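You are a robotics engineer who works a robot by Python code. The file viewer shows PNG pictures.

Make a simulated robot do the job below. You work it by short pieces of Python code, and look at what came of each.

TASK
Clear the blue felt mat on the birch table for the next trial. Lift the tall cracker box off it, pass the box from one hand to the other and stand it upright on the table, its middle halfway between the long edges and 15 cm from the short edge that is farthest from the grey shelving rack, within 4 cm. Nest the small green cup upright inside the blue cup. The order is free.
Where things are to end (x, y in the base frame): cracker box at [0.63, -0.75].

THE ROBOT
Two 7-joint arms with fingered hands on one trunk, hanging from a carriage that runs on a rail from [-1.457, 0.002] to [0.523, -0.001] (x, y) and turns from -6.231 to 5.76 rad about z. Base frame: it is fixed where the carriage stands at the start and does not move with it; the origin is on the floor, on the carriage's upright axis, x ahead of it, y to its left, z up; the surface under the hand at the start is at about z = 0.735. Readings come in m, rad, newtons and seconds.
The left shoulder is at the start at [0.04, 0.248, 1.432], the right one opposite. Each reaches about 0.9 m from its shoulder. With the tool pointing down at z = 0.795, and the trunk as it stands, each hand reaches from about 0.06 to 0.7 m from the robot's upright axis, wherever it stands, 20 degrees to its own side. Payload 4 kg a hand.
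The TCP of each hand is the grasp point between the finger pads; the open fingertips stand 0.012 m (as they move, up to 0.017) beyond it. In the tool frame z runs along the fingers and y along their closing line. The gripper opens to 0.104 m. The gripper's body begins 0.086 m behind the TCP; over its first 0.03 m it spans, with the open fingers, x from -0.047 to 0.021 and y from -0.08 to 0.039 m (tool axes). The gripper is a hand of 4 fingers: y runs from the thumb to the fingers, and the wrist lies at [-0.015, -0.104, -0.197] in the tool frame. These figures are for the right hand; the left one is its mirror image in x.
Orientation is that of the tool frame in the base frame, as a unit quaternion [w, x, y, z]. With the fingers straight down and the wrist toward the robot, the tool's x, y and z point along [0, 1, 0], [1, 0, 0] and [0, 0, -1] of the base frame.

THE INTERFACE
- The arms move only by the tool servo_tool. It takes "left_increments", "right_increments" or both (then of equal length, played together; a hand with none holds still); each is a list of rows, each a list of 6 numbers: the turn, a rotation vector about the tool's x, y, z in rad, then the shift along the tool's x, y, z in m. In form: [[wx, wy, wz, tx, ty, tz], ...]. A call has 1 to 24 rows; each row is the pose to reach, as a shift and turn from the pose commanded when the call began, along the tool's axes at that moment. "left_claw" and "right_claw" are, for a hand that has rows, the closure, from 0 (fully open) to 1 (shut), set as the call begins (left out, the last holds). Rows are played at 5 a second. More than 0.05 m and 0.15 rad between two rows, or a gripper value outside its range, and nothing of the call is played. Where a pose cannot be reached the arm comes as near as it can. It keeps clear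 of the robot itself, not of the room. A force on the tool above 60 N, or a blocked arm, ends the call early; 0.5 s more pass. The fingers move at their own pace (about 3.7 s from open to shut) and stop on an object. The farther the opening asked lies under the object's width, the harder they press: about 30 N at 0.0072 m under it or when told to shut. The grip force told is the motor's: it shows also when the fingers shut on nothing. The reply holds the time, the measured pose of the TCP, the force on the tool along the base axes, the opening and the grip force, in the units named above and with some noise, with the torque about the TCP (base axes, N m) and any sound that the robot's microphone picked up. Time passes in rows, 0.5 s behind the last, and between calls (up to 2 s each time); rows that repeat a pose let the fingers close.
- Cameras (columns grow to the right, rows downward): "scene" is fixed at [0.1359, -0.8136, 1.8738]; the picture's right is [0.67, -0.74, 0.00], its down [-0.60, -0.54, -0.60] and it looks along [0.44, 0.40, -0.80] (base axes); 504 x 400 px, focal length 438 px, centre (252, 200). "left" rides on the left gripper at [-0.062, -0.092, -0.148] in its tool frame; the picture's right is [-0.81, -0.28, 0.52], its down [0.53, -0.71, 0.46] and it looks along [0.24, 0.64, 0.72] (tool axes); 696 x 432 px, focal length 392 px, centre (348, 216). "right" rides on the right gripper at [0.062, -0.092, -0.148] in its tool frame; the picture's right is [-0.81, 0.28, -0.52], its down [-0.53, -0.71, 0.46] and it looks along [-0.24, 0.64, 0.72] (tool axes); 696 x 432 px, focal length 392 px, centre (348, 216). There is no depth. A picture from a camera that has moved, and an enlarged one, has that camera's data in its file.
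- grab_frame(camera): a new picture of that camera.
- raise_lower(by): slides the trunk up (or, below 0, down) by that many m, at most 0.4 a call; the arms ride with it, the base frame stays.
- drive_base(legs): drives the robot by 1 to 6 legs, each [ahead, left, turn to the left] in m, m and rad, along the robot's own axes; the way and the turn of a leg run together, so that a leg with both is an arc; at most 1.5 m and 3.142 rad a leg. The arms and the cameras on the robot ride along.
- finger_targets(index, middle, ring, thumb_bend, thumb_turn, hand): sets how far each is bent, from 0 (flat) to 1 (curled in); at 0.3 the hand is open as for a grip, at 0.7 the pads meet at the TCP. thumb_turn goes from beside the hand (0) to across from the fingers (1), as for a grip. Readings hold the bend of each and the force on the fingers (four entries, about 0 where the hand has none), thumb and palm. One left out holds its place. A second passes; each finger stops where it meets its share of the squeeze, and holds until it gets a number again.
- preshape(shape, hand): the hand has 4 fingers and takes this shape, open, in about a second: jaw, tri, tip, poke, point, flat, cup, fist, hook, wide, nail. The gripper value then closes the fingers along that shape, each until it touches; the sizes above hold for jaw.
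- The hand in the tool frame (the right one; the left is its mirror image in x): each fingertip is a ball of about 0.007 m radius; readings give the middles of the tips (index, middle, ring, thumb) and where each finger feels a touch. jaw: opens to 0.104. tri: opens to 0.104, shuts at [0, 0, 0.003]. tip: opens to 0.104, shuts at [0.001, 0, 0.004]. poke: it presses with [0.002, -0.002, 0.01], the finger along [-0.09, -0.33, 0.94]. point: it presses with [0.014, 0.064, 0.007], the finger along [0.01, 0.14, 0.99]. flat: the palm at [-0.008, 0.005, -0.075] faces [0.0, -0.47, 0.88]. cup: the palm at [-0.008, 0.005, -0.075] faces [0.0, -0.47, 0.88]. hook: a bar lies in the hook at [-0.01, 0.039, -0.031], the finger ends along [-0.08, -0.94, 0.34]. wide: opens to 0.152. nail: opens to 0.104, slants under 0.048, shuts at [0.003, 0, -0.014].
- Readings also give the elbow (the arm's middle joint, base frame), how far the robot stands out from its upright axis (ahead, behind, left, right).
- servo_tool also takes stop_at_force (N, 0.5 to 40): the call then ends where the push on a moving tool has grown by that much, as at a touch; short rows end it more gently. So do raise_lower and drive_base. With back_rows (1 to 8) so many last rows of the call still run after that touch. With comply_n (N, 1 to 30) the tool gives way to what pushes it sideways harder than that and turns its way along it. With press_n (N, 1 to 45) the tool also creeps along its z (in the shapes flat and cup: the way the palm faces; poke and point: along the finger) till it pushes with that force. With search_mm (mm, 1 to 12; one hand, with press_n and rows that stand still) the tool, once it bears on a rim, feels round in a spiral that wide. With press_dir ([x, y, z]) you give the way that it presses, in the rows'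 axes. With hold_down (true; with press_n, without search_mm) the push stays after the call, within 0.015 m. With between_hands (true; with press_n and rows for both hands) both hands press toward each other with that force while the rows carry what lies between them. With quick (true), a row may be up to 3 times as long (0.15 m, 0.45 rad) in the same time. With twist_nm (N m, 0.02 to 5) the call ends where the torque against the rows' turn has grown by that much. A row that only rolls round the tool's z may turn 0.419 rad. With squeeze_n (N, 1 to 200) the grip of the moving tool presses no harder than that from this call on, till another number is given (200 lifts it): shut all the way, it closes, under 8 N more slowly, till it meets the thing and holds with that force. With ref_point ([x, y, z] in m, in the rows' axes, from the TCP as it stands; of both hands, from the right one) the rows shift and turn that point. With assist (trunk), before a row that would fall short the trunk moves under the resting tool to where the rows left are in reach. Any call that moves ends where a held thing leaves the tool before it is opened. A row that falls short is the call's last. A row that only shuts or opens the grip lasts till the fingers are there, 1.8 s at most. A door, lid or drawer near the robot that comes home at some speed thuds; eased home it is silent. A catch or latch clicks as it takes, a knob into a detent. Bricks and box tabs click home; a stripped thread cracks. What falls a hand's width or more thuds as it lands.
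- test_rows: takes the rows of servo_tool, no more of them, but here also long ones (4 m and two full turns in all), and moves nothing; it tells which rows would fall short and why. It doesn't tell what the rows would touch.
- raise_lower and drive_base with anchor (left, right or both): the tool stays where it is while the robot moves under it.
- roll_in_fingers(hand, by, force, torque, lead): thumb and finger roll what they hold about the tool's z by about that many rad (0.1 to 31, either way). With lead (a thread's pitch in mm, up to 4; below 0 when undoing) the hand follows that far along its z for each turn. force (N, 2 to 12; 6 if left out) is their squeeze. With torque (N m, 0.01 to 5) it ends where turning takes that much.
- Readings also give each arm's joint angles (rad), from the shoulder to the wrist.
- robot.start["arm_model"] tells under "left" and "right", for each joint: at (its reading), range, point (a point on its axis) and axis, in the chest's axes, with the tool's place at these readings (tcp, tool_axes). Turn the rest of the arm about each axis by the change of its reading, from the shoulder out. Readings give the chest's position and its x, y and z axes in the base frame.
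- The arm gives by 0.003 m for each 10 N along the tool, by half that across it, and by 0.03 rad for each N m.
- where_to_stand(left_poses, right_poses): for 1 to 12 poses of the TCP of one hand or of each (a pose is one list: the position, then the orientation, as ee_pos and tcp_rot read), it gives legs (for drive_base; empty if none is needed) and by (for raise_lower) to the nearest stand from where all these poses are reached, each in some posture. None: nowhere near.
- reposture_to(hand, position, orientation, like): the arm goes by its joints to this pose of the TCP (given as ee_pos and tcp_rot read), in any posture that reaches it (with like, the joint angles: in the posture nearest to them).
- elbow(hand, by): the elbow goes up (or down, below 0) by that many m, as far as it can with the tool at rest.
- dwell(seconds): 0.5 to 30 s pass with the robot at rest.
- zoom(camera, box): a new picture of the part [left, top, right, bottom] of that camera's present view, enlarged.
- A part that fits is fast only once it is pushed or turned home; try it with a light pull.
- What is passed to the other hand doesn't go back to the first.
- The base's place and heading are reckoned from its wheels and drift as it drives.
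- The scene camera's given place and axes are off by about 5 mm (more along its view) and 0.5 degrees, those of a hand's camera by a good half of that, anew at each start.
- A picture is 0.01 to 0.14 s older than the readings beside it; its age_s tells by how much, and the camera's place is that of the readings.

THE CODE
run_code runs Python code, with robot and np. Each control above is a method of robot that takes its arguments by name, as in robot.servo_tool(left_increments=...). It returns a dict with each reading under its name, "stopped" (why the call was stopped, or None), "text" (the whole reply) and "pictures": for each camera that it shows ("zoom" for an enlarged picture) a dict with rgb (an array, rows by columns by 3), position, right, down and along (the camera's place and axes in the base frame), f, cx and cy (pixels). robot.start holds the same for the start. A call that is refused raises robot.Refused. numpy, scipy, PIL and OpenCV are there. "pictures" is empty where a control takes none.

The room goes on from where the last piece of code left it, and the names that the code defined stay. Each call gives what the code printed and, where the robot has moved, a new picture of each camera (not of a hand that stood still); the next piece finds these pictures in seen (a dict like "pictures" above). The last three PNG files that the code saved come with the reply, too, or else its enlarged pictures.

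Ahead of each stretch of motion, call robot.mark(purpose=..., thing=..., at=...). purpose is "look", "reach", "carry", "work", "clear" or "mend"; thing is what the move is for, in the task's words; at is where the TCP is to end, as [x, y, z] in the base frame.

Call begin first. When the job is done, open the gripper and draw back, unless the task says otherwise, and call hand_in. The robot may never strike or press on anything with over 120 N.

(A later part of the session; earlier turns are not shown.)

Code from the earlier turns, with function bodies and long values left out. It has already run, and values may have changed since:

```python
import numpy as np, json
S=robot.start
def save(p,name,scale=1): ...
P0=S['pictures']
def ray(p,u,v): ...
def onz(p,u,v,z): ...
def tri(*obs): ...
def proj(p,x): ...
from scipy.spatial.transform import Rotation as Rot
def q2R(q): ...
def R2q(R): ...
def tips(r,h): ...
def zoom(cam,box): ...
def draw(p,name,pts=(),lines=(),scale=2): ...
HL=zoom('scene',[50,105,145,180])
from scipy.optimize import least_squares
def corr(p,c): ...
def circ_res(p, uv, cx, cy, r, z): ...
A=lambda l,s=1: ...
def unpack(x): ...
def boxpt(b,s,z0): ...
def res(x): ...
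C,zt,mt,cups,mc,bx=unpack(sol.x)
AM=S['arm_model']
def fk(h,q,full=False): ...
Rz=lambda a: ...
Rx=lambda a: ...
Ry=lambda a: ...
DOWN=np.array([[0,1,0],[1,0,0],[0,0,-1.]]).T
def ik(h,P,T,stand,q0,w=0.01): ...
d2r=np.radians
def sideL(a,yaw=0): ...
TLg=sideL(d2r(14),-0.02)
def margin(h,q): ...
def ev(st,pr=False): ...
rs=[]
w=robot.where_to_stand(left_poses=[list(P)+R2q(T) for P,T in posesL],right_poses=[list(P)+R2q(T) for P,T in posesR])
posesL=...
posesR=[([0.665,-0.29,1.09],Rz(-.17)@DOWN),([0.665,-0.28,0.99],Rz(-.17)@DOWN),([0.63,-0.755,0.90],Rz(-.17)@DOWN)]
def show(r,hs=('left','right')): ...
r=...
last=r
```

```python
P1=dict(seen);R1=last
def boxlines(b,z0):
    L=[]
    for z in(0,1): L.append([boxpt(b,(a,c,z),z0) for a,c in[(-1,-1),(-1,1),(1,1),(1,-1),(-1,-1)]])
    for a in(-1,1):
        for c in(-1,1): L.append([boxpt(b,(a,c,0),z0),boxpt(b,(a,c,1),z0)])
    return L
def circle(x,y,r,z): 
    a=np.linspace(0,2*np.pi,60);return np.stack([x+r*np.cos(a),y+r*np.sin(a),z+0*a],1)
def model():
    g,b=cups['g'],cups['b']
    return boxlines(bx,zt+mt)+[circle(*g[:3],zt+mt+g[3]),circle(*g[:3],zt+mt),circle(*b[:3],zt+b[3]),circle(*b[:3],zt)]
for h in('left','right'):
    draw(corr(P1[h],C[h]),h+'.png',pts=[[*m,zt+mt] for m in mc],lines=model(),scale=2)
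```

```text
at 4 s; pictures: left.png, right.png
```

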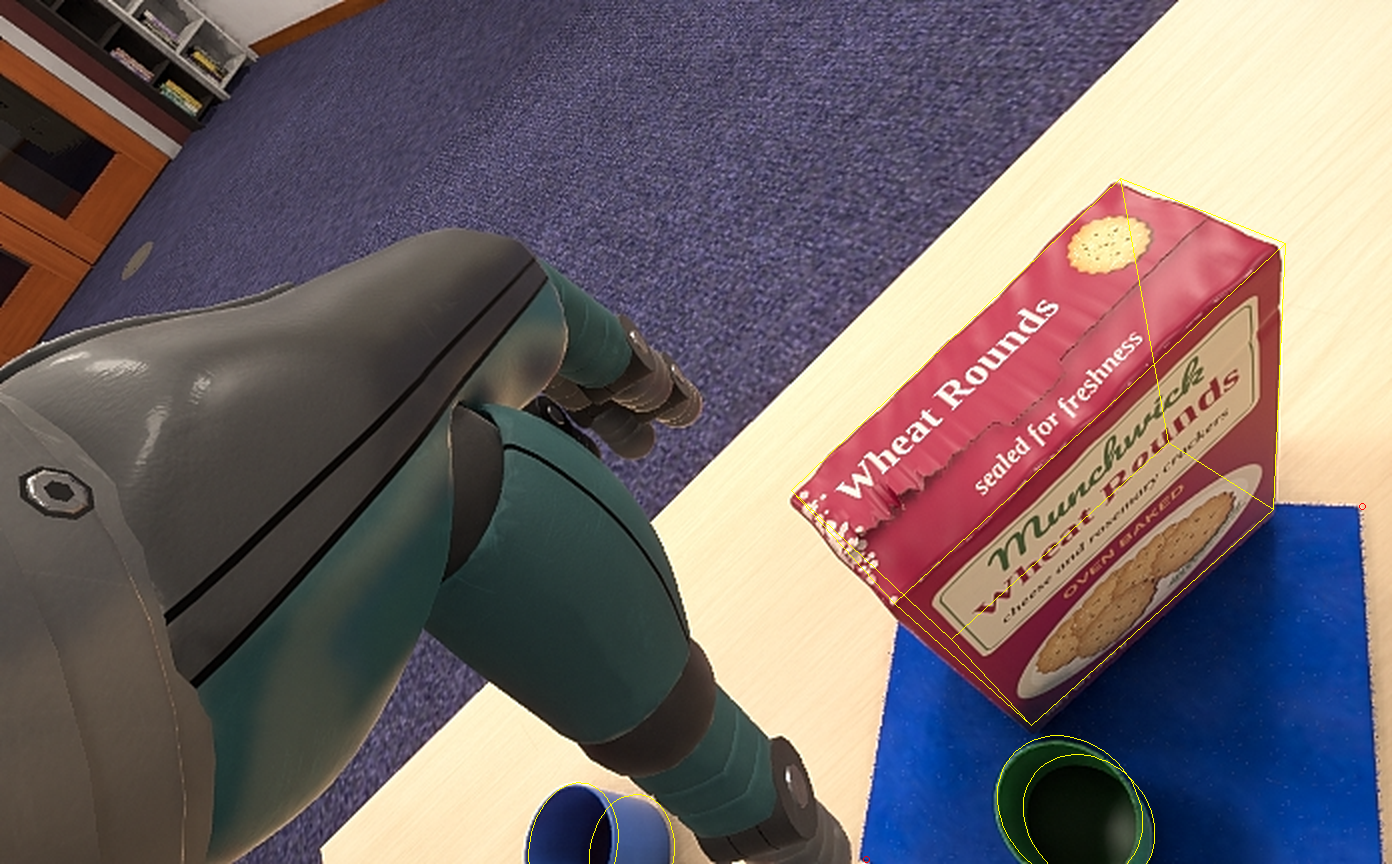

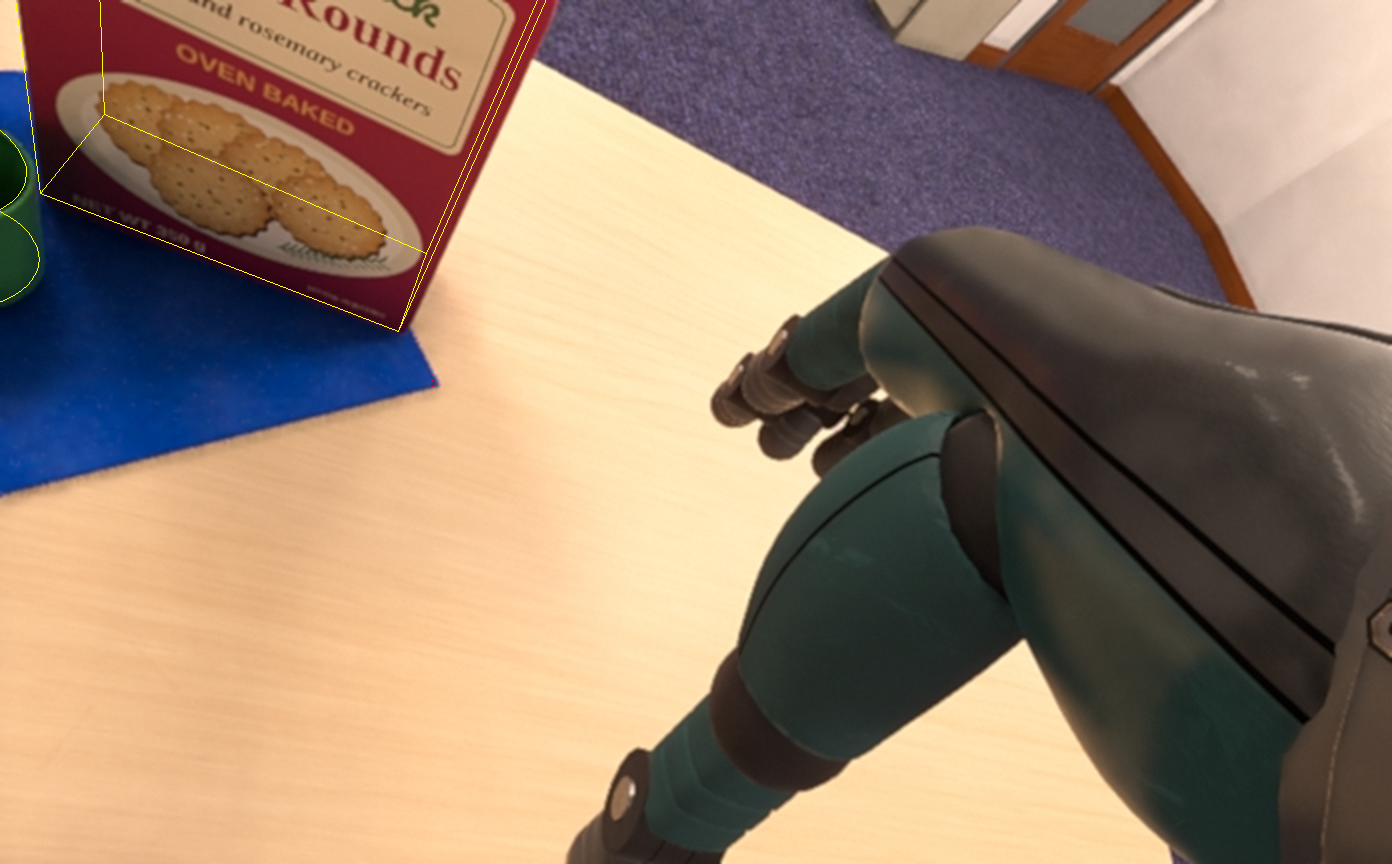

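```python
def toolcam(p,r,h):
    R=q2R(r[h+'_tcp_rot']);t=np.array(r[h+'_ee_pos']);q=dict(p)
    q['position']=R.T@(np.array(p['position'])-t)
    for k in('right','down','along'):q[k]=R.T@np.array(p[k])
    return q
cl=toolcam(corr(P0['left'],C['left']),S,'left');cs=toolcam(corr(HL,C['scene']),S,'left')
for n,a,b in[('thumb base',(205,255),(462/2,405/2)),('thumb mid fat',(280,300),(468/2,485/2)),('ring',(326,356),(450/2,565/2)),('dist joint',(372,408),(448/2,667/2)),('idx pip',(308,183),(780/2,420/2)),('idx dip',(328,196),(828/2,463/2))]:
    print(n,tri((cl,*a),(cs,*b)))
HL1=zoom('scene',[150,88,235,158]);HR1=zoom('scene',[170,210,255,280])
for h,p in(('left',HL1),('right',HR1)):
    R=q2R(R1[h+'_tcp_rot']);t=np.array(R1[h+'_ee_pos'])
    draw(corr(p,C['scene']),h+'hand.png',pts=list(tips(R1,h)),lines=[[t+R@np.array(a) for a in [(0,-.029,0.01),(0,-.029,-.04),(0,.029,-.04),(0,.029,0.01)]]])
```

```text
thumb base (array([-0.0055, -0.0271, -0.0938]), [0.0035, 0.0035])
thumb mid fat (array([-0.0044, -0.0315, -0.0679]), [0.0015, 0.0015])
ring (array([-0.0001, -0.0416, -0.044 ]), [0.0004, 0.0004])
dist joint (array([ 0.0056, -0.0511, -0.01  ]), [0.0008, 0.0008])
idx pip (array([-0.0078,  0.0453, -0.032 ]), [0.0013, 0.0013])
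idx dip (array([-0.006 ,  0.0547, -0.0081]), [0.0012, 0.0012])
at 4 s; pictures: lefthand.png, righthand.png
```

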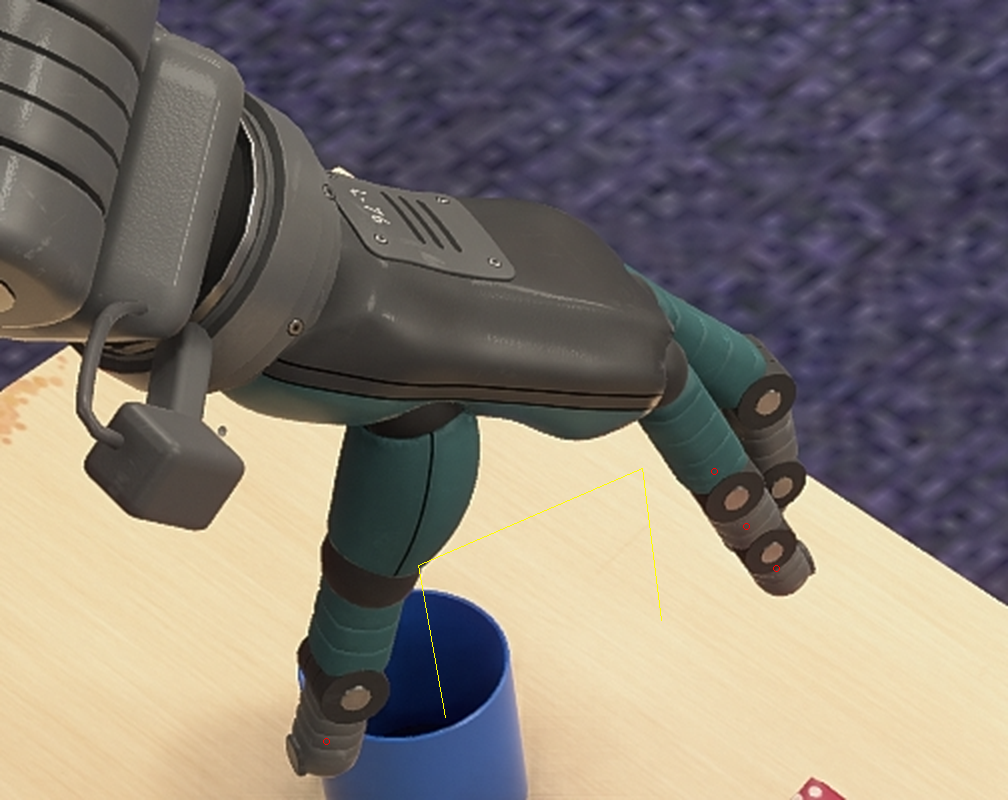

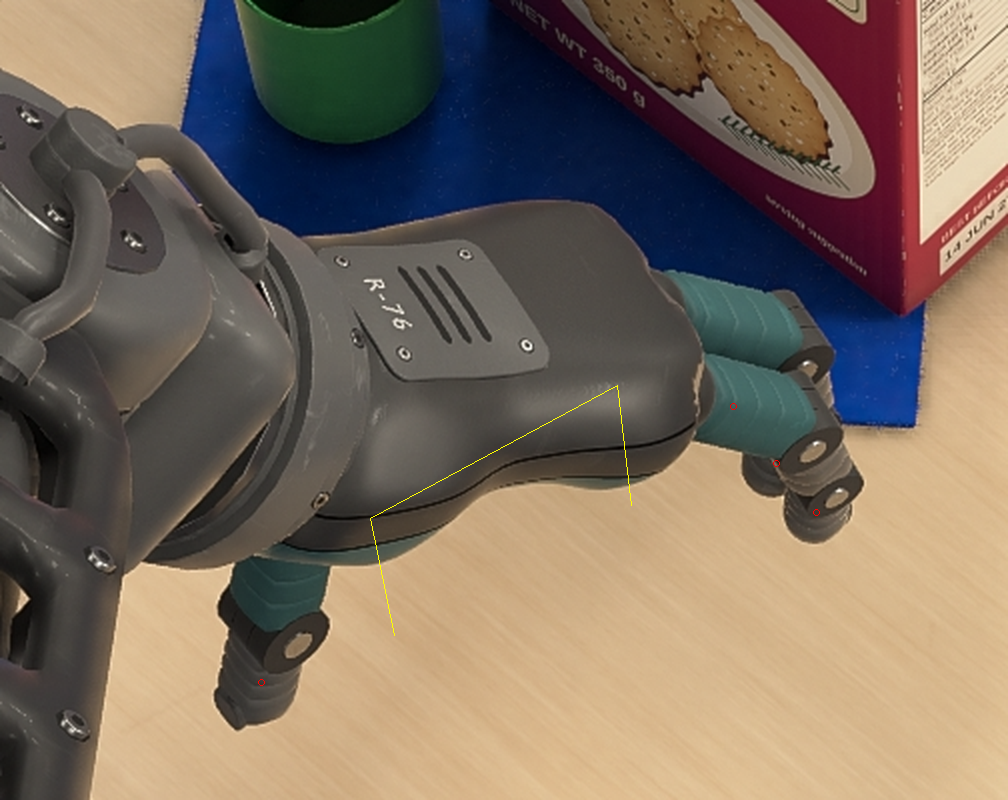

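```python
from scipy.spatial.transform import Slerp
def pose(r,h): return np.array(r[h+'_ee_pos']),q2R(r[h+'_tcp_rot'])
def row(p0,R0,p,R): return [float(v) for v in np.r_[Rot.from_matrix(R0.T@R).as_rotvec(),R0.T@(np.array(p)-p0)]]
def grip(c,yaw,ztop,s,tilt,depth):
    # s: offset along the box's width (+left); tilt>0 leans the hand to the left
    return np.array([c[0],c[1],ztop-depth])+Rz(yaw)@np.array([0,s,0]),Rz(yaw)@Rx(-tilt)@DOWN
cs1=toolcam(corr(HL1,C['scene']),R1,'left')
print('cam cube',tri((cs,228/2,495/2),(cs1,165/2,465/2)),'lens',tri((cs,279/2,452/2),(cs1,222/2,431/2)))
for sl,tl_,sr,tr_ in[(.028,30,-.028,-25),(.025,33,-.03,-20),(.025,28,-.025,-20),(.022,25,-.022,-18)]:
    L=grip((.66,-.29),-.15,1.02,sl,d2r(tl_),.02);Rr=grip((.66,-.29),-.15,1.02,sr,d2r(tr_),.022)
    pre=(Rr[0]-Rr[1][:,2]*.06+[0,-.03,0],Rr[1])
    t=robot.test_rows(left_increments=[row(*pose(last,'left'),*L)]*2,right_increments=[row(*pose(last,'right'),*pre),row(*pose(last,'right'),*Rr)])
    cL=L[0]+L[1]@[-.068,-.107,-.165];cR=Rr[0]+Rr[1]@[.068,-.107,-.165]
    print(sl,tl_,sr,tr_,'cube dist',np.linalg.norm(cL-cR).round(3),t['text'])
st=(.214,-.273,1.311)
for tr_ in(-20,-25):
  for yaw in(-25,-35,-50):
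    P,T=grip((.63,-.752),d2r(yaw),.943,-.028,d2r(tr_),.022)
    q,e,pts=ik('right',P,T,st,np.array([.6,.95,-.44,.87,1.37,-.86,-.58]));print(tr_,yaw,q.round(2),round(e,4),margin('right',q).min().round(2))
```

```text
cam cube (array([-0.0165, -0.0863, -0.1149]), [0.0001, 0.0001]) lens (array([-0.0166, -0.0725, -0.1175]), [0.0003, 0.0003])
0.028 30 -0.028 -25 cube dist 0.088 every row is in reach
left fingertips at the last pose, as now bent (base frame): [[0.72, -0.277, 1.001], [0.723, -0.263, 0.992], [0.727, -0.246, 0.986], [0.605, -0.254, 0.999]]
right fingertips at the last pose, as now bent (base frame): [[0.713, -0.318, 0.998], [0.712, -0.333, 0.989], [0.709, -0.35, 0.986], [0.596, -0.307, 0.996]]
0.025 33 -0.03 -20 cube dist 0.08 every row is in reach
left fingertips at the last pose, as now bent (base frame): [[0.72, -0.28, 1.001], [0.723, -0.266, 0.991], [0.726, -0.25, 0.985], [0.605, -0.257, 0.999]]
right fingertips at the last pose, as now bent (base frame): [[0.713, -0.32, 0.997], [0.711, -0.336, 0.99], [0.709, -0.353, 0.988], [0.596, -0.309, 0.996]]
0.025 28 -0.025 -20 cube dist 0.06 every row is in reach
left fingertips at the last pose, as now bent (base frame): [[0.72, -0.28, 1.001], [0.723, -0.266, 0.992], [0.726, -0.249, 0.987], [0.605, -0.257, 0.999]]
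right fingertips at the last pose, as now bent (base frame): [[0.713, -0.316, 0.997], [0.712, -0.331, 0.99], [0.709, -0.348, 0.988], [0.597, -0.304, 0.996]]
0.022 25 -0.022 -18 cube dist 0.038 every row is in reach
left fingertips at the last pose, as now bent (base frame): [[0.719, -0.283, 1.0], [0.722, -0.268, 0.992], [0.726, -0.251, 0.989], [0.604, -0.26, 0.999]]
right fingertips at the last pose, as now bent (base frame): [[0.714, -0.313, 0.997], [0.713, -0.328, 0.99], [0.71, -0.346, 0.989], [0.597, -0.301, 0.996]]
-20 -25 [ 0.76  0.87 -0.3   0.53  1.47 -1.   -0.55] 0.0002 0.5
-20 -35 [ 0.55  0.96 -0.3   0.83  1.43 -0.86 -0.19] 0.0 0.79
-20 -50 [ 0.36  1.03 -0.27  1.09  1.16 -0.74  0.39] 0.0001 1.05
-25 -25 [ 0.95  0.8  -0.26  0.23  1.46 -1.07 -0.73] 0.0077 0.19
-25 -35 [ 0.57  0.92 -0.24  0.74  1.5  -0.9  -0.28] 0.0 0.7
-25 -50 [ 0.34  1.02 -0.24  1.05  1.3  -0.71  0.3 ] 0.0001 1.02
at 4 s; pictures: scene
```

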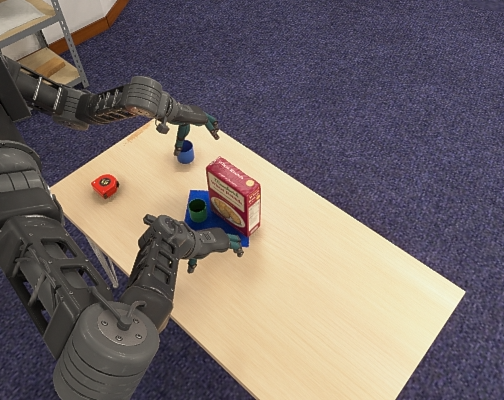

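```python
from math import comb
def bez(ps):
    ps=np.array(ps,float);n=len(ps)-1
    f=lambda s:sum(comb(n,i)*s**i*(1-s)**(n-i)*ps[i] for i in range(n+1))
    ss=np.linspace(0,1,200);X=np.array([f(s) for s in ss]);L=np.r_[0,np.cumsum(np.linalg.norm(np.diff(X,axis=0),axis=1))]
    return (lambda u:f(np.interp(u*L[-1],L,ss))) if L[-1]>1e-6 else f
def ease(t,a=.25):
    v=1/(1-a)
    return v*t*t/(2*a) if t<a else (1-v*(1-t)**2/(2*a) if t>1-a else v*(t-a/2))
def path(p0,R0,ctrl,R1,n,ra=0,rb=1):
    f=bez([p0]+list(ctrl));w=Rot.from_matrix(R0.T@R1).as_rotvec();out=[]
    for i in range(1,n+1):
        t=i/n;out.append((f(ease(t)),R0@Rot.from_rotvec(w*ease(float(np.clip((t-ra)/(rb-ra),0,1)))).as_matrix()))
    return out
def rows(p0,R0,pl): return [row(p0,R0,p,R) for p,R in pl]
def steps(rw):
    a=np.diff(np.vstack([np.zeros(6),rw]),axis=0);return np.linalg.norm(a[:,:3],axis=1).max().round(3),np.linalg.norm(a[:,3:],axis=1).max().round(3)
cmd={h:pose(last,h) for h in('left','right')}
def play(test=False,**kw):
    global last
    args={};ends={}
    for h in('left','right'):
        pl=kw.pop(h,None)
        if pl is not None: args[h+'_increments']=rows(*cmd[h],pl);ends[h]=pl[-1]
    if test:
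        print({k:steps(v) for k,v in args.items()});t=robot.test_rows(**args);print(t['text']);return t
    r=robot.servo_tool(**args,**kw);last=r
    for h in ends: cmd[h]=ends[h] if not r['stopped'] else pose(r,h)
    show(r,tuple(ends));return r
ztop=zt+mt+bx[5]
GLp,GLr=grip(bx[:2],-0.015,ztop,.026,d2r(35),.021)
pl=path(*cmd['left'],[GLp-GLr[:,2]*.11,GLp-GLr[:,2]*.06,GLp],GLr,12,0,.65)
ft=np.array(last['left_fingertips'])
for p,R in pl: print(p,(p+ft@R.T)[[0,2,3]].ravel())
t=play(test=True,left=pl)
if 'every row is in reach' in t['text']:
    robot.mark(purpose='reach',thing='cracker box',at=GLp.tolist())
    play(left=pl,left_claw=0)
    V=zoom('scene',[165,115,285,210]);draw(corr(V,C['scene']),'a.png',pts=list(tips(last,'left')),lines=model())
```

```text
[ 0.6525 -0.1475  1.0226] [ 0.7067 -0.1683  1.0199  0.7178 -0.1361  1.0221  0.5957 -0.1322  1.0215]
[ 0.6586 -0.1507  1.0198] [ 0.7135 -0.17    1.018   0.7235 -0.1374  1.0175  0.6013 -0.1375  1.0182]
[ 0.6667 -0.1573  1.013 ] [ 0.7223 -0.1743  1.0123  0.7309 -0.1415  1.0083  0.6089 -0.1467  1.0111]
[ 0.6731 -0.1659  1.0027] [ 0.7294 -0.1806  1.0027  0.7365 -0.1481  0.9952  0.6149 -0.158   1.0006]
[ 0.6769 -0.1748  0.9912] [ 0.7338 -0.187   0.9918  0.7393 -0.1552  0.9808  0.6183 -0.1696  0.9894]
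[ 0.679  -0.1836  0.9793] [ 0.7364 -0.1933  0.9802  0.7404 -0.1626  0.9659  0.6202 -0.1811  0.978 ]
[ 0.6801 -0.1924  0.9672] [ 0.7377 -0.2003  0.9681  0.7407 -0.1706  0.9517  0.6213 -0.1916  0.9663]
[ 0.6806 -0.201   0.955 ] [ 0.7383 -0.2086  0.9559  0.741  -0.1791  0.939   0.6218 -0.2007  0.9543]
[ 0.6807 -0.2096  0.9428] [ 0.7384 -0.2172  0.9437  0.7412 -0.1877  0.9268  0.6219 -0.2093  0.942 ]
[ 0.6807 -0.2168  0.9326] [ 0.7384 -0.2244  0.9335  0.7411 -0.1949  0.9166  0.6219 -0.2164  0.9318]
[ 0.6806 -0.2211  0.9264] [ 0.7383 -0.2287  0.9273  0.7411 -0.1992  0.9104  0.6218 -0.2207  0.9257]
[ 0.6806 -0.2225  0.9244] [ 0.7383 -0.2301  0.9253  0.741  -0.2006  0.9084  0.6218 -0.2222  0.9236]
{'left_increments': (np.float64(0.113), np.float64(0.015))}
every row is in reach
left fingertips at the last pose, as now bent (base frame): [[0.738, -0.229, 0.926], [0.739, -0.216, 0.915], [0.74, -0.2, 0.909], [0.621, -0.222, 0.923]]
t 6.8 stopped None base [0.2162, -0.0055, -0.272] chest [0.2149, -0.0013, 1.3136]
left ee_pos=[0.6797, -0.2209, 0.9244] tcp_rot=[0.212, 0.679, 0.669, -0.213] ft_force=[-0.1, 0.1, -0.2] moment=[0.0, -0.03, 0.0] gripper_width=0.1036 grasp_force=0.1 finger forces=[0.0, 0.0, 0.1, 0.0, 0.0, 0.0] joint angles=[0.358, 0.199, -0.918, 1.777, -0.073, -1.11, 1.503] elbow=[0.4574, 0.2309, 1.0148]
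at 7 s; pictures: scene, left, a.png
```

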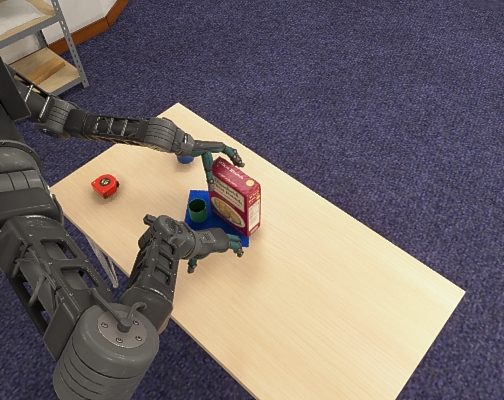

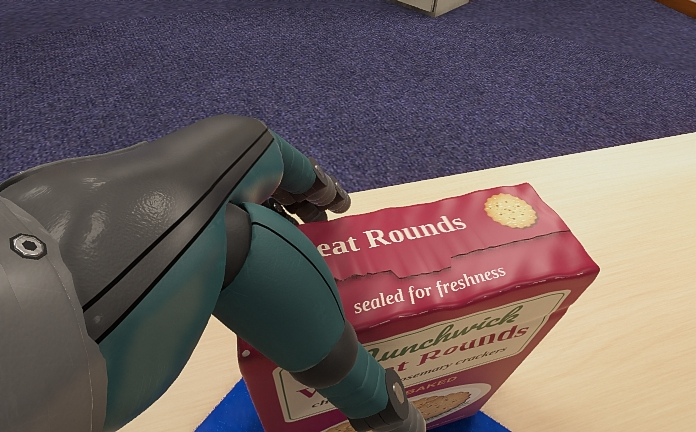

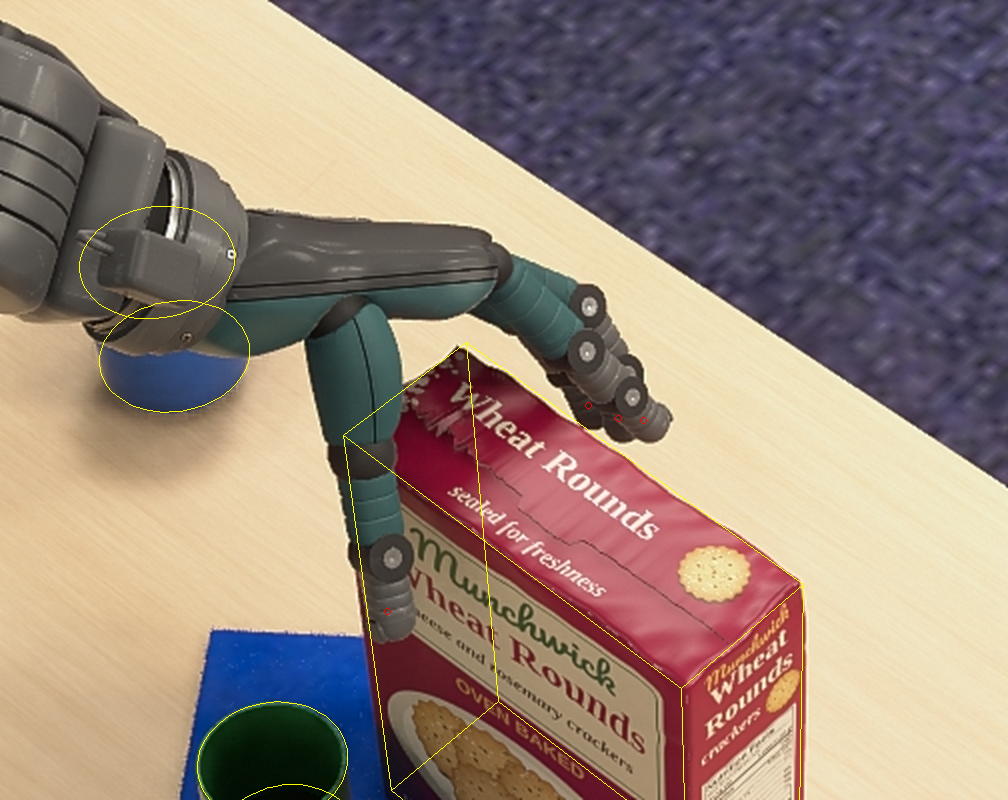

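```python
P2=dict(seen);R2=last
r=play(left=[cmd['left']],left_claw=1,squeeze_n=22)
print(r['text'])
V=zoom('scene',[165,115,285,210]);draw(corr(V,C['scene']),'a.png',pts=list(tips(last,'left')),lines=model())
```

```text
t 9.3 stopped None base [0.2162, -0.0055, -0.272] chest [0.215, -0.0012, 1.3136]
left ee_pos=[0.6796, -0.2206, 0.9244] tcp_rot=[0.212, 0.68, 0.669, -0.213] ft_force=[0.3, 0.6, 0.9] moment=[0.0, 0.01, -0.1] gripper_width=0.0504 grasp_force=21.8 finger forces=[11.8, 6.4, 2.9, 0.0, 20.7, 0.0] joint angles=[0.358, 0.201, -0.918, 1.777, -0.072, -1.108, 1.501] elbow=[0.4574, 0.2309, 1.0148]
  > left_mean force: [0.22, 0.21, 0.25]
  > left_touch: [[-0.0062, 0.0298, 0.0033], [0.0104, 0.03, 0.0032], [0.0277, 0.029, 0.0009], [0.0, -0.0288, 0.0029]]
  > right_mean force: [-0.08, 0.06, -0.1]
time: 9.3
left_ee_pos: [0.6796, -0.2206, 0.9244]
left_tcp_rot: [0.212, 0.68, 0.669, -0.213]
left_ft_force: [0.3, 0.6, 0.9]
left_mean force: [0.22, 0.21, 0.25]
left_moment: [0.0, 0.01, -0.1]
left_gripper_width: 0.0504
left_grasp_force: 21.8
left_shape: jaw
left_bend: [0.49, 0.49, 0.49, 0.54, 1.0]
left_finger forces: [11.8, 6.4, 2.9, 0.0, 20.7, 0.0]
left_fingertips: [[-0.0057, 0.0339, 0.0038], [0.0101, 0.0346, 0.0043], [0.0282, 0.0341, -0.0002], [0.0007, -0.0337, 0.0021]]
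left_touch: [[-0.0062, 0.0298, 0.0033], [0.0104, 0.03, 0.0032], [0.0277, 0.029, 0.0009], [0.0, -0.0288, 0.0029]]
left_joint angles: [0.358, 0.201, -0.918, 1.777, -0.072, -1.108, 1.501]
left_elbow: [0.4574, 0.2309, 1.0148]
right_ee_pos: [0.4604, -0.3905, 0.9455]
right_tcp_rot: [0.001, 0.797, 0.604, 0.0]
right_ft_force: [0.5, -0.1, -0.5]
right_mean force: [-0.08, 0.06, -0.1]
right_moment: [-0.04, 0.06, -0.03]
right_gripper_width: 0.1037
right_grasp_force: 0.1
right_shape: jaw
right_bend: [0.3, 0.3, 0.3, 0.3, 0.97]
right_finger forces: [0.1, 0.1, 0.1, 0.0, 0.1, 0.1]
right_fingertips: [[0.0054, 0.0582, 0.0028], [-0.011, 0.0591, 0.004], [-0.0278, 0.059, 0.0003], [0.0005, -0.0592, 0.0009]]
right_joint angles: [-0.375, 1.74, -0.379, 2.508, 0.216, -0.859, 1.588]
right_elbow: [0.1393, -0.571, 1.341]
left joints allow a turn about the tool's z of: [6.283, -0.873]
trunk travel left (down, up): [-0.434, 0.329]
robot x, y, heading: [0.2162, -0.0055, -0.272]
stands out: [0.568, 0.094, 0.358, 0.646]
chest position: [0.215, -0.0012, 1.3136]
chest axes: [[0.9628, -0.2703, 0.0001], [0.2703, 0.9628, 0.0001], [-0.0001, -0.0001, 1.0]]
at 9 s; pictures: scene, left, a.png
```

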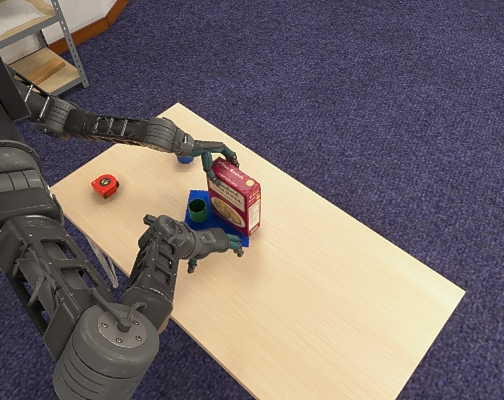

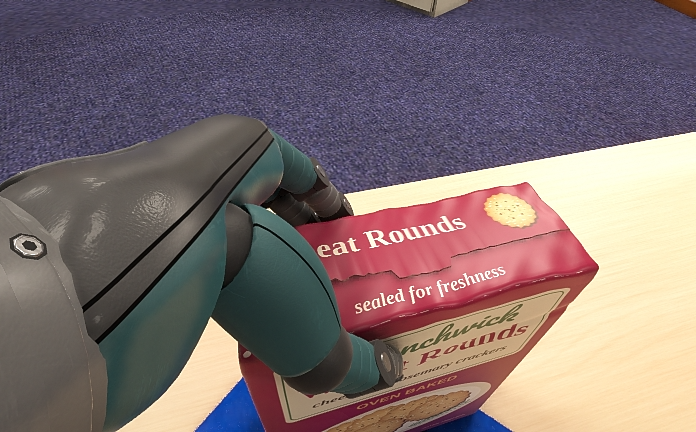

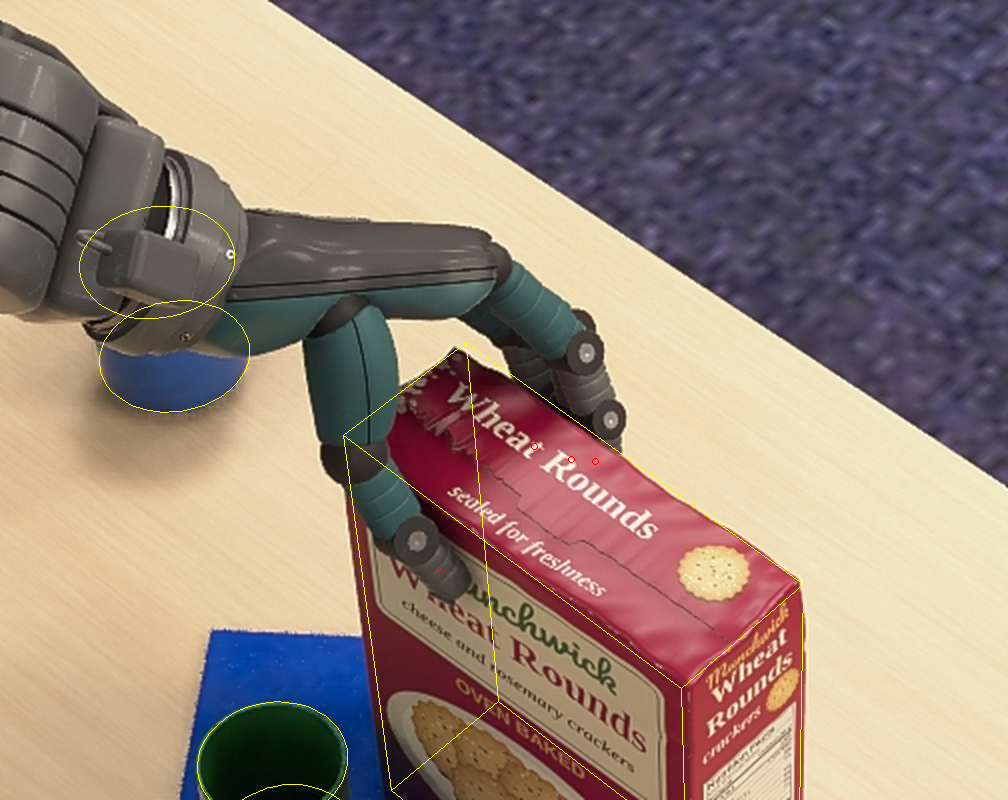

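```python
P3=dict(seen);R3=last
HS=np.array([[.006,.059,.003,.009],[-.011,.059,.004,.009],[-.028,.06,0,.009],[0,-.06,.002,.01],[.008,.046,-.032,.01],[-.035,.052,-.035,.01],[0,-.042,-.044,.013],[.004,-.031,-.07,.016],[.008,.025,-.07,.016],[-.032,.025,-.07,.016],[-.012,-.02,-.1,.036],[-.015,-.06,-.135,.04],[-.015,-.104,-.197,.05],[.06,-.107,-.16,.025]])
def sph(h,p,R):
    c=HS[:,:3]*([1,1,1] if h=='right' else [-1,1,1]);return p+c@R.T,HS[:,3]
def hh(L,Rr):
    a,ra=sph('left',*L);b,rb=sph('right',*Rr);return (np.linalg.norm(a[:,None]-b[None],axis=2)-ra[:,None]-rb[None]).min()
half=np.array([.029,.079,.104])
def hb(h,P,B):
    a,ra=sph(h,*P);l=np.abs((a-B[0])@B[1])-half;return (np.linalg.norm(np.maximum(l,0),axis=1)-ra).min()
def rel(P,B): return P[1].T@(B[0]-P[0]),P[1].T@B[1]
def comp(P,Q): return P[0]+P[1]@Q[0],P[1]@Q[1]
B0=(np.array([bx[0],bx[1],ztop-bx[5]/2]),Rz(-.015));BinL=rel(cmd['left'],B0)
HC,HY,HZ=(.675,-.325),-.12,1.015
HLp=grip(HC,HY,HZ,.026,d2r(35),.021);HRp=grip(HC,HY,HZ,-.028,d2r(-22),.025)
pre=HRp[0]-HRp[1][:,2]*.08+[0,-.012,0]
n=12
pl=path(*cmd['left'],[cmd['left'][0]+[0,0,.06],HLp[0]+[0,.04,0],HLp[0]],HLp[1],n,.3,1)
pr=path(*cmd['right'],[[.50,-.41,1.06],[.60,-.41,1.09],pre],HRp[1],n,0,.85)
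cl_=[(hh(a,b).round(3),hb('right',b,comp(a,BinL)).round(3)) for a,b in zip(pl,pr)];print(np.array(cl_).T)
t=play(test=True,left=pl,right=pr)
if 'every row is in reach' in t['text'] and np.min(cl_)>.02:
    robot.mark(purpose='carry',thing='cracker box',at=HLp[0].tolist())
    play(left=pl,right=pr,right_claw=0)
    def blines(B,hf=np.array([.02875,.078,.1023])):
        pt=lambda a,b,c:B[0]+B[1]@(hf*[a,b,c]);L=[]
        for z in(-1,1): L.append([pt(a,c,z) for a,c in[(-1,-1),(-1,1),(1,1),(1,-1),(-1,-1)]])
        return L+[[pt(a,c,-1),pt(a,c,1)] for a in(-1,1) for c in(-1,1)]
    BinLm=rel(pose(R3,'left'),B0);Bn=comp(pose(last,'left'),BinLm)
    V=zoom('scene',[150,100,320,260]);draw(corr(V,C['scene']),'a.png',lines=blines(Bn))
    draw(corr(last['pictures']['right'],C['right']),'b.png',lines=blines(Bn),scale=1.5)
    draw(corr(last['pictures']['left'],C['left']),'c.png',lines=blines(Bn),scale=1.5)
```

```text
[[0.187 0.187 0.184 0.18  0.173 0.165 0.156 0.149 0.127 0.106 0.094 0.089]
 [0.141 0.137 0.128 0.116 0.1   0.083 0.067 0.058 0.05  0.04  0.04  0.042]]
{'left_increments': (np.float64(0.017), np.float64(0.013)), 'right_increments': (np.float64(0.054), np.float64(0.03))}
every row is in reach
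left fingertips at the last pose, as now bent (base frame): [[0.71, -0.31, 0.995], [0.713, -0.296, 0.985], [0.714, -0.28, 0.978], [0.644, -0.296, 0.992]]
right fingertips at the last pose, as now bent (base frame): [[0.725, -0.394, 1.063], [0.725, -0.409, 1.056], [0.722, -0.426, 1.053], [0.609, -0.386, 1.062]]
t 12.2 stopped None base [0.2162, -0.0055, -0.272] chest [0.2147, -0.0011, 1.3136]
left ee_pos=[0.6785, -0.298, 0.9939] tcp_rot=[0.199, 0.713, 0.634, -0.225] ft_force=[0.3, -0.7, -4.1] moment=[0.08, 0.01, -0.02] gripper_width=0.0501 grasp_force=21.7 finger forces=[11.6, 6.8, 3.1, 0.1, 21.6, 0.0] joint angles=[0.534, 0.016, -0.927, 1.663, 0.035, -1.208, 1.398] elbow=[0.4873, 0.1589, 1.0403]
right ee_pos=[0.6674, -0.391, 1.0627] tcp_rot=[-0.129, 0.735, 0.65, 0.144] ft_force=[0.6, 0.1, -0.4] moment=[-0.02, 0.01, 0.02] gripper_width=0.1037 grasp_force=0.1 finger forces=[0.1, 0.0, 0.1, 0.1, 0.0, 0.1] joint angles=[-0.667, 2.506, 0.084, 1.943, 0.915, 0.119, 1.758] elbow=[0.3141, -0.4819, 1.5016]
  > left_touch: [[-0.0053, 0.0297, 0.0038], [0.0111, 0.0297, 0.0039], [0.0278, 0.029, 0.0001], [-0.0005, -0.0295, 0.0028]]
Traceback (most recent call last):
  File "code14", line 31, in <module>
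    draw(corr(last['pictures']['right'],C['right']),'b.png',lines=blines(Bn),scale=1.5)
              ~~~~~~~~~~~~~~~~^^^^^^^^^
KeyError: 'right'
at 12 s; pictures: scene, right, left, a.png
```

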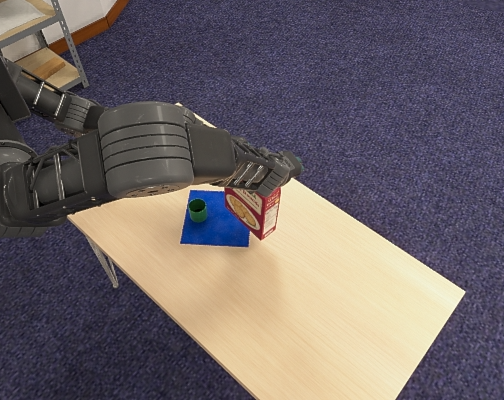

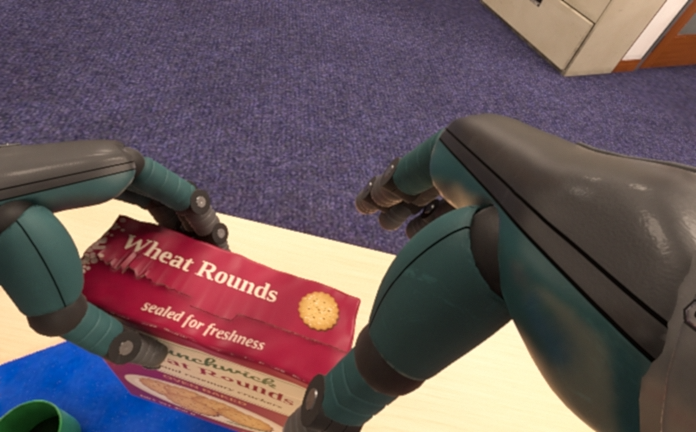

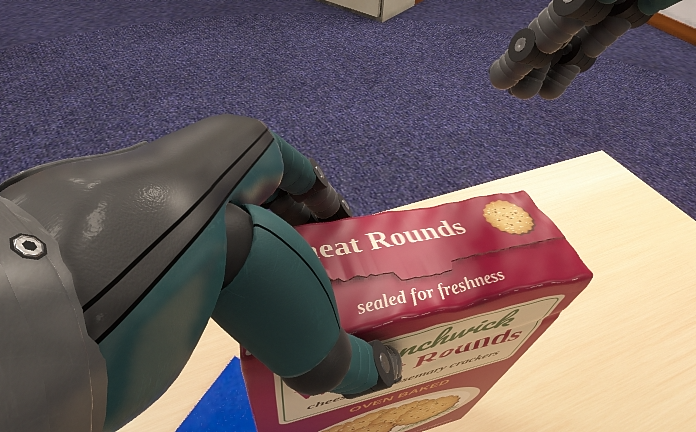

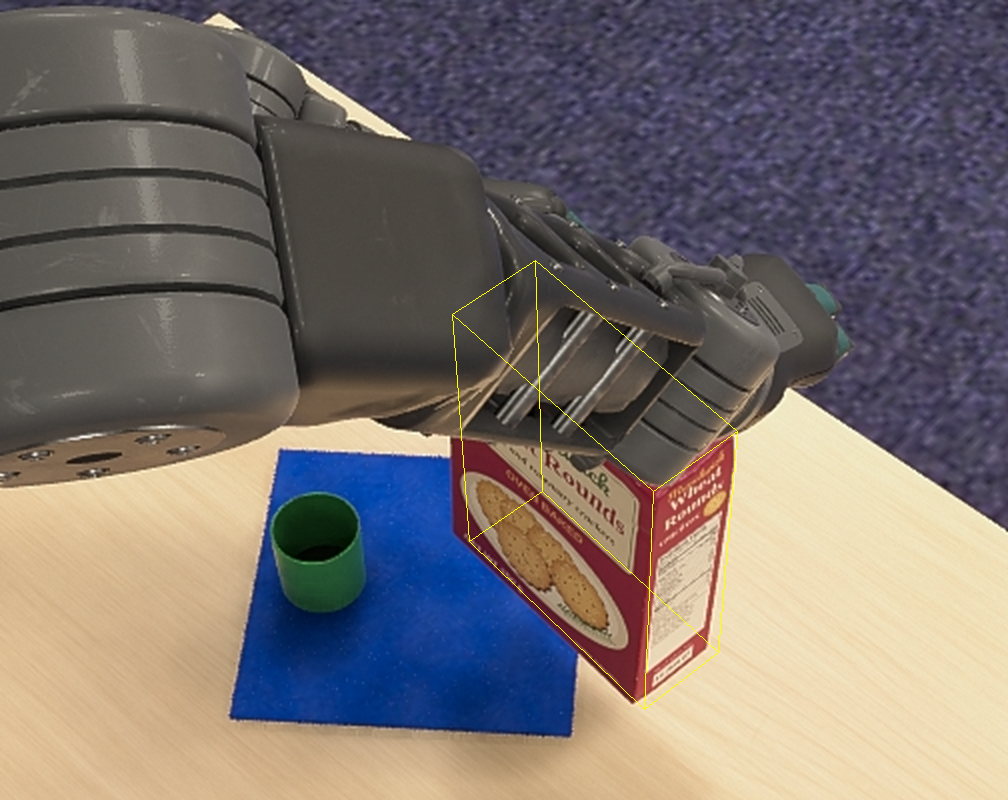

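```python
P4=dict(seen);R4=last
hf=np.array([.02875,.078,.1023])
def fitbox(B,obs):
    def f(x):
        p=B[0]+x[:3];R=B[1]@Rot.from_rotvec(x[3:]).as_matrix()
        return np.concatenate([(proj(corr(pic,C[cam]),p+R@(hf*s))-uv)/pic['f']*np.linalg.norm(p-pic['position'])*1000 for cam,pic,s,uv in obs]+[x[:3]*10,x[3:]])
    s=least_squares(f,np.zeros(6));print('box shift',s.x[:3],'turn deg',np.degrees(s.x[3:]),'res mm',np.abs(s.fun).max().round(2))
    return B[0]+s.x[:3],B[1]@Rot.from_rotvec(s.x[3:]).as_matrix()
Bf=fitbox(Bn,[('left',P4['left'],(1,-1,1),A((523,190))),('left',P4['left'],(-1,-1,1),A((594,275))),('right',P4['right'],(1,1,1),A((120,215))),('right',P4['right'],(1,-1,1),A((360,298))),('scene',V,(-1,1,-1),A((453,532),2)),('scene',V,(-1,-1,-1),A((637,702),2)),('scene',V,(1,-1,-1),A((708,648),2))])
tp=Bf[0]+Bf[1]@[0,-.026,hf[2]-.028]
print(tp,HRp[0])
HRp=(tp,HRp[1])
pr=path(*cmd['right'],[tp-HRp[1][:,2]*.04,tp],HRp[1],7)
cl_=[(hh(cmd['left'],b).round(3),hb('right',b,Bf).round(3)) for b in pr];print(np.array(cl_).T)
t=play(test=True,right=pr)
if 'every row is in reach' in t['text'] and np.min(cl_)>0.0 and np.linalg.norm(Bf[0]-Bn[0])<.012:
    robot.mark(purpose='reach',thing='cracker box',at=tp.tolist())
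    play(right=pr)
```

```text
box shift [-0.0005  0.0064 -0.0039] turn deg [ 2.5957 -0.406   1.8611] res mm 1.95
[ 0.6727 -0.3487  0.9818] [ 0.6716 -0.3528  0.99  ]
[[0.084 0.07  0.054 0.039 0.027 0.021 0.021]
 [0.043 0.032 0.023 0.02  0.014 0.008 0.005]]
{'right_increments': (np.float64(0.0), np.float64(0.018))}
every row is in reach
right fingertips at the last pose, as now bent (base frame): [[0.73, -0.348, 0.981], [0.729, -0.363, 0.973], [0.727, -0.38, 0.971], [0.613, -0.34, 0.98]]
t 13.9 stopped None base [0.2162, -0.0055, -0.272] chest [0.2147, -0.0011, 1.3136]
right ee_pos=[0.6715, -0.3477, 0.9807] tcp_rot=[-0.129, 0.735, 0.65, 0.143] ft_force=[0.0, 0.9, -1.0] moment=[-0.04, -0.02, 0.01] gripper_width=0.1037 grasp_force=0.1 finger forces=[0.0, 0.0, 0.0, 0.1, 0.0, 0.0] joint angles=[-1.077, 2.267, 0.494, 1.922, 0.763, -0.182, 1.662] elbow=[0.3176, -0.5386, 1.3937]
  > left_touch: [[-0.0049, 0.0298, 0.0048], [0.011, 0.0304, 0.0037], [0.028, 0.0285, 0.0004], [-0.0008, -0.0298, 0.0027]]
at 14 s; pictures: scene, right
```

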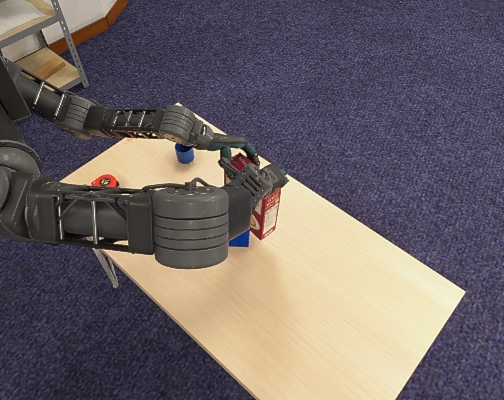

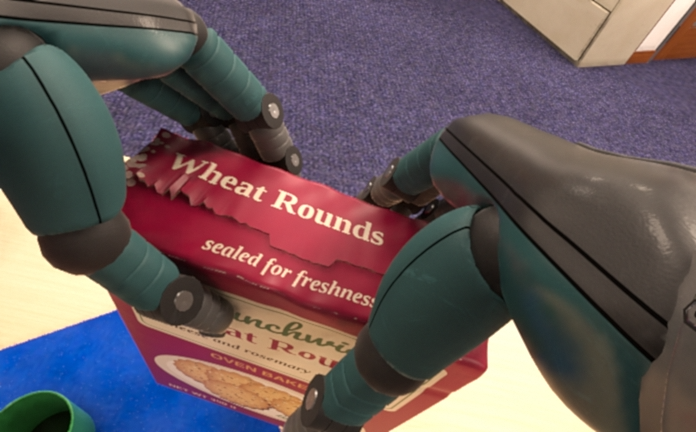

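```python
r=play(right=[cmd['right']],right_claw=1,squeeze_n=25)
show(r,('left',))
```

```text
t 16.4 stopped None base [0.2162, -0.0055, -0.272] chest [0.2147, -0.0011, 1.3136]
right ee_pos=[0.6712, -0.347, 0.9812] tcp_rot=[-0.129, 0.733, 0.652, 0.143] ft_force=[0.5, -0.6, -0.1] moment=[-0.02, -0.05, 0.09] gripper_width=0.0496 grasp_force=24.8 finger forces=[13.8, 7.7, 3.4, 0.1, 24.5, 0.0] joint angles=[-1.079, 2.264, 0.497, 1.923, 0.759, -0.183, 1.662] elbow=[0.3176, -0.5386, 1.3937]
  > left_mean force: [-0.3, 0.14, -4.04]
  > left_touch: [[-0.0051, 0.0296, 0.0038], [0.011, 0.0295, 0.0042], [0.0286, 0.0305, 0.0002], [0.0011, -0.0294, 0.0035]]
  > right_mean force: [0.53, 0.04, 0.11]
  > right_touch: [[0.0063, 0.0297, 0.0036], [-0.011, 0.0303, 0.0042], [-0.0282, 0.0299, -0.0004], [-0.0001, -0.0292, 0.0031]]
t 16.4 stopped None base [0.2162, -0.0055, -0.272] chest [0.2147, -0.0011, 1.3136]
left ee_pos=[0.6786, -0.2978, 0.9937] tcp_rot=[0.198, 0.713, 0.634, -0.226] ft_force=[0.0, -1.1, -4.7] moment=[0.06, -0.03, -0.11] gripper_width=0.0497 grasp_force=21.4 finger forces=[11.1, 6.3, 3.3, 0.1, 21.5, 0.1] joint angles=[0.534, 0.016, -0.927, 1.663, 0.038, -1.206, 1.396] elbow=[0.4875, 0.1588, 1.0401]
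  > left_mean force: [-0.3, 0.14, -4.04]
  > left_touch: [[-0.0051, 0.0296, 0.0038], [0.011, 0.0295, 0.0042], [0.0286, 0.0305, 0.0002], [0.0011, -0.0294, 0.0035]]
  > right_mean force: [0.53, 0.04, 0.11]
  > right_touch: [[0.0063, 0.0297, 0.0036], [-0.011, 0.0303, 0.0042], [-0.0282, 0.0299, -0.0004], [-0.0001, -0.0292, 0.0031]]
at 16 s; pictures: scene, right
```

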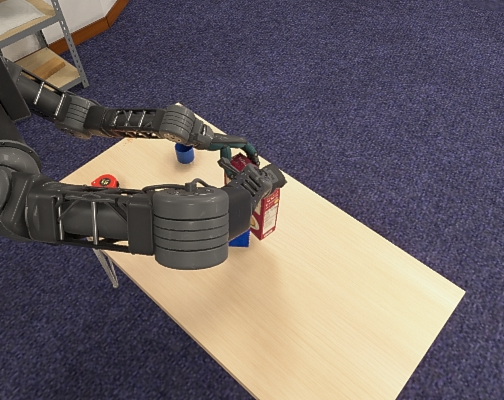

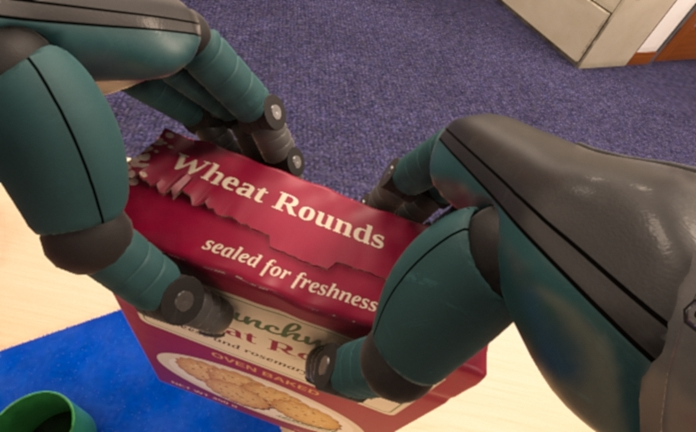

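```python
R5=last;BinR=rel(pose(last,'right'),Bf)
p0,R0=cmd['left']
endL=np.array([.668,-.205,1.035]);RendL=Rz(-.25)@Rx(-d2r(22))@DOWN
pl=[cmd['left']]*4+path(p0,R0,[p0-R0[:,2]*.06,[.682,-.24,1.055],endL],RendL,8,.4,1)
cl_=[(hh(a,cmd['right']).round(3),hb('left',a,Bf).round(3)) for a in pl];print(np.array(cl_).T)
t=play(test=True,left=pl)
if 'every row is in reach' in t['text'] and np.min(cl_)>0.0:
    robot.mark(purpose='clear',thing='cracker box',at=endL.tolist())
    r=play(left=pl,left_claw=.15);show(r,('right',))
    Bn=comp(pose(last,'right'),BinR)
    V=zoom('scene',[195,150,320,250]);draw(corr(V,C['scene']),'a.png',lines=blines(Bn))
    VR=robot.grab_frame(camera='right')['pictures']['right'];draw(corr(VR,C['right']),'b.png',lines=blines(Bn),scale=1.5)
    VL=robot.grab_frame(camera='left')['pictures']['left'];draw(corr(VL,C['left']),'c.png',lines=blines(Bn),scale=1.5)
```

```text
[[0.021 0.021 0.021 0.021 0.025 0.039 0.055 0.072 0.088 0.103 0.113 0.115]
 [0.004 0.004 0.004 0.004 0.009 0.017 0.021 0.023 0.025 0.025 0.023 0.022]]
{'left_increments': (np.float64(0.073), np.float64(0.02))}
every row is in reach
left fingertips at the last pose, as now bent (base frame): [[0.699, -0.219, 1.034], [0.703, -0.204, 1.028], [0.707, -0.187, 1.025], [0.634, -0.196, 1.032]]
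t 19.9 stopped None base [0.2162, -0.0055, -0.272] chest [0.2146, -0.0011, 1.3131]
left ee_pos=[0.6674, -0.2061, 1.0342] tcp_rot=[0.116, 0.775, 0.602, -0.153] ft_force=[-0.2, 0.6, 0.3] moment=[0.0, -0.01, -0.02] gripper_width=0.0903 grasp_force=0.1 finger forces=[0.0, 0.0, 0.0, 0.0, 0.0, 0.1] joint angles=[0.641, 0.237, -0.939, 1.95, 0.267, -1.489, 1.236] elbow=[0.5355, 0.2224, 1.063]
  > right_touch: [[0.005, 0.0308, 0.0033], [-0.011, 0.0298, 0.0039], [-0.0277, 0.0297, 0.0001], [0.0002, -0.0287, 0.0029]]
t 19.9 stopped None base [0.2162, -0.0055, -0.272] chest [0.2146, -0.0011, 1.3131]
right ee_pos=[0.6723, -0.3465, 0.9806] tcp_rot=[-0.128, 0.735, 0.651, 0.141] ft_force=[0.5, -0.1, 0.1] moment=[-0.09, 0.02, -0.03] gripper_width=0.0487 grasp_force=24.9 finger forces=[13.2, 7.7, 4.0, 0.0, 24.8, 0.0] joint angles=[-1.082, 2.265, 0.499, 1.923, 0.759, -0.188, 1.662] elbow=[0.321, -0.5357, 1.3934]
  > right_touch: [[0.005, 0.0308, 0.0033], [-0.011, 0.0298, 0.0039], [-0.0277, 0.0297, 0.0001], [0.0002, -0.0287, 0.0029]]
at 20 s; pictures: scene, left, a.png, b.png, c.png
```

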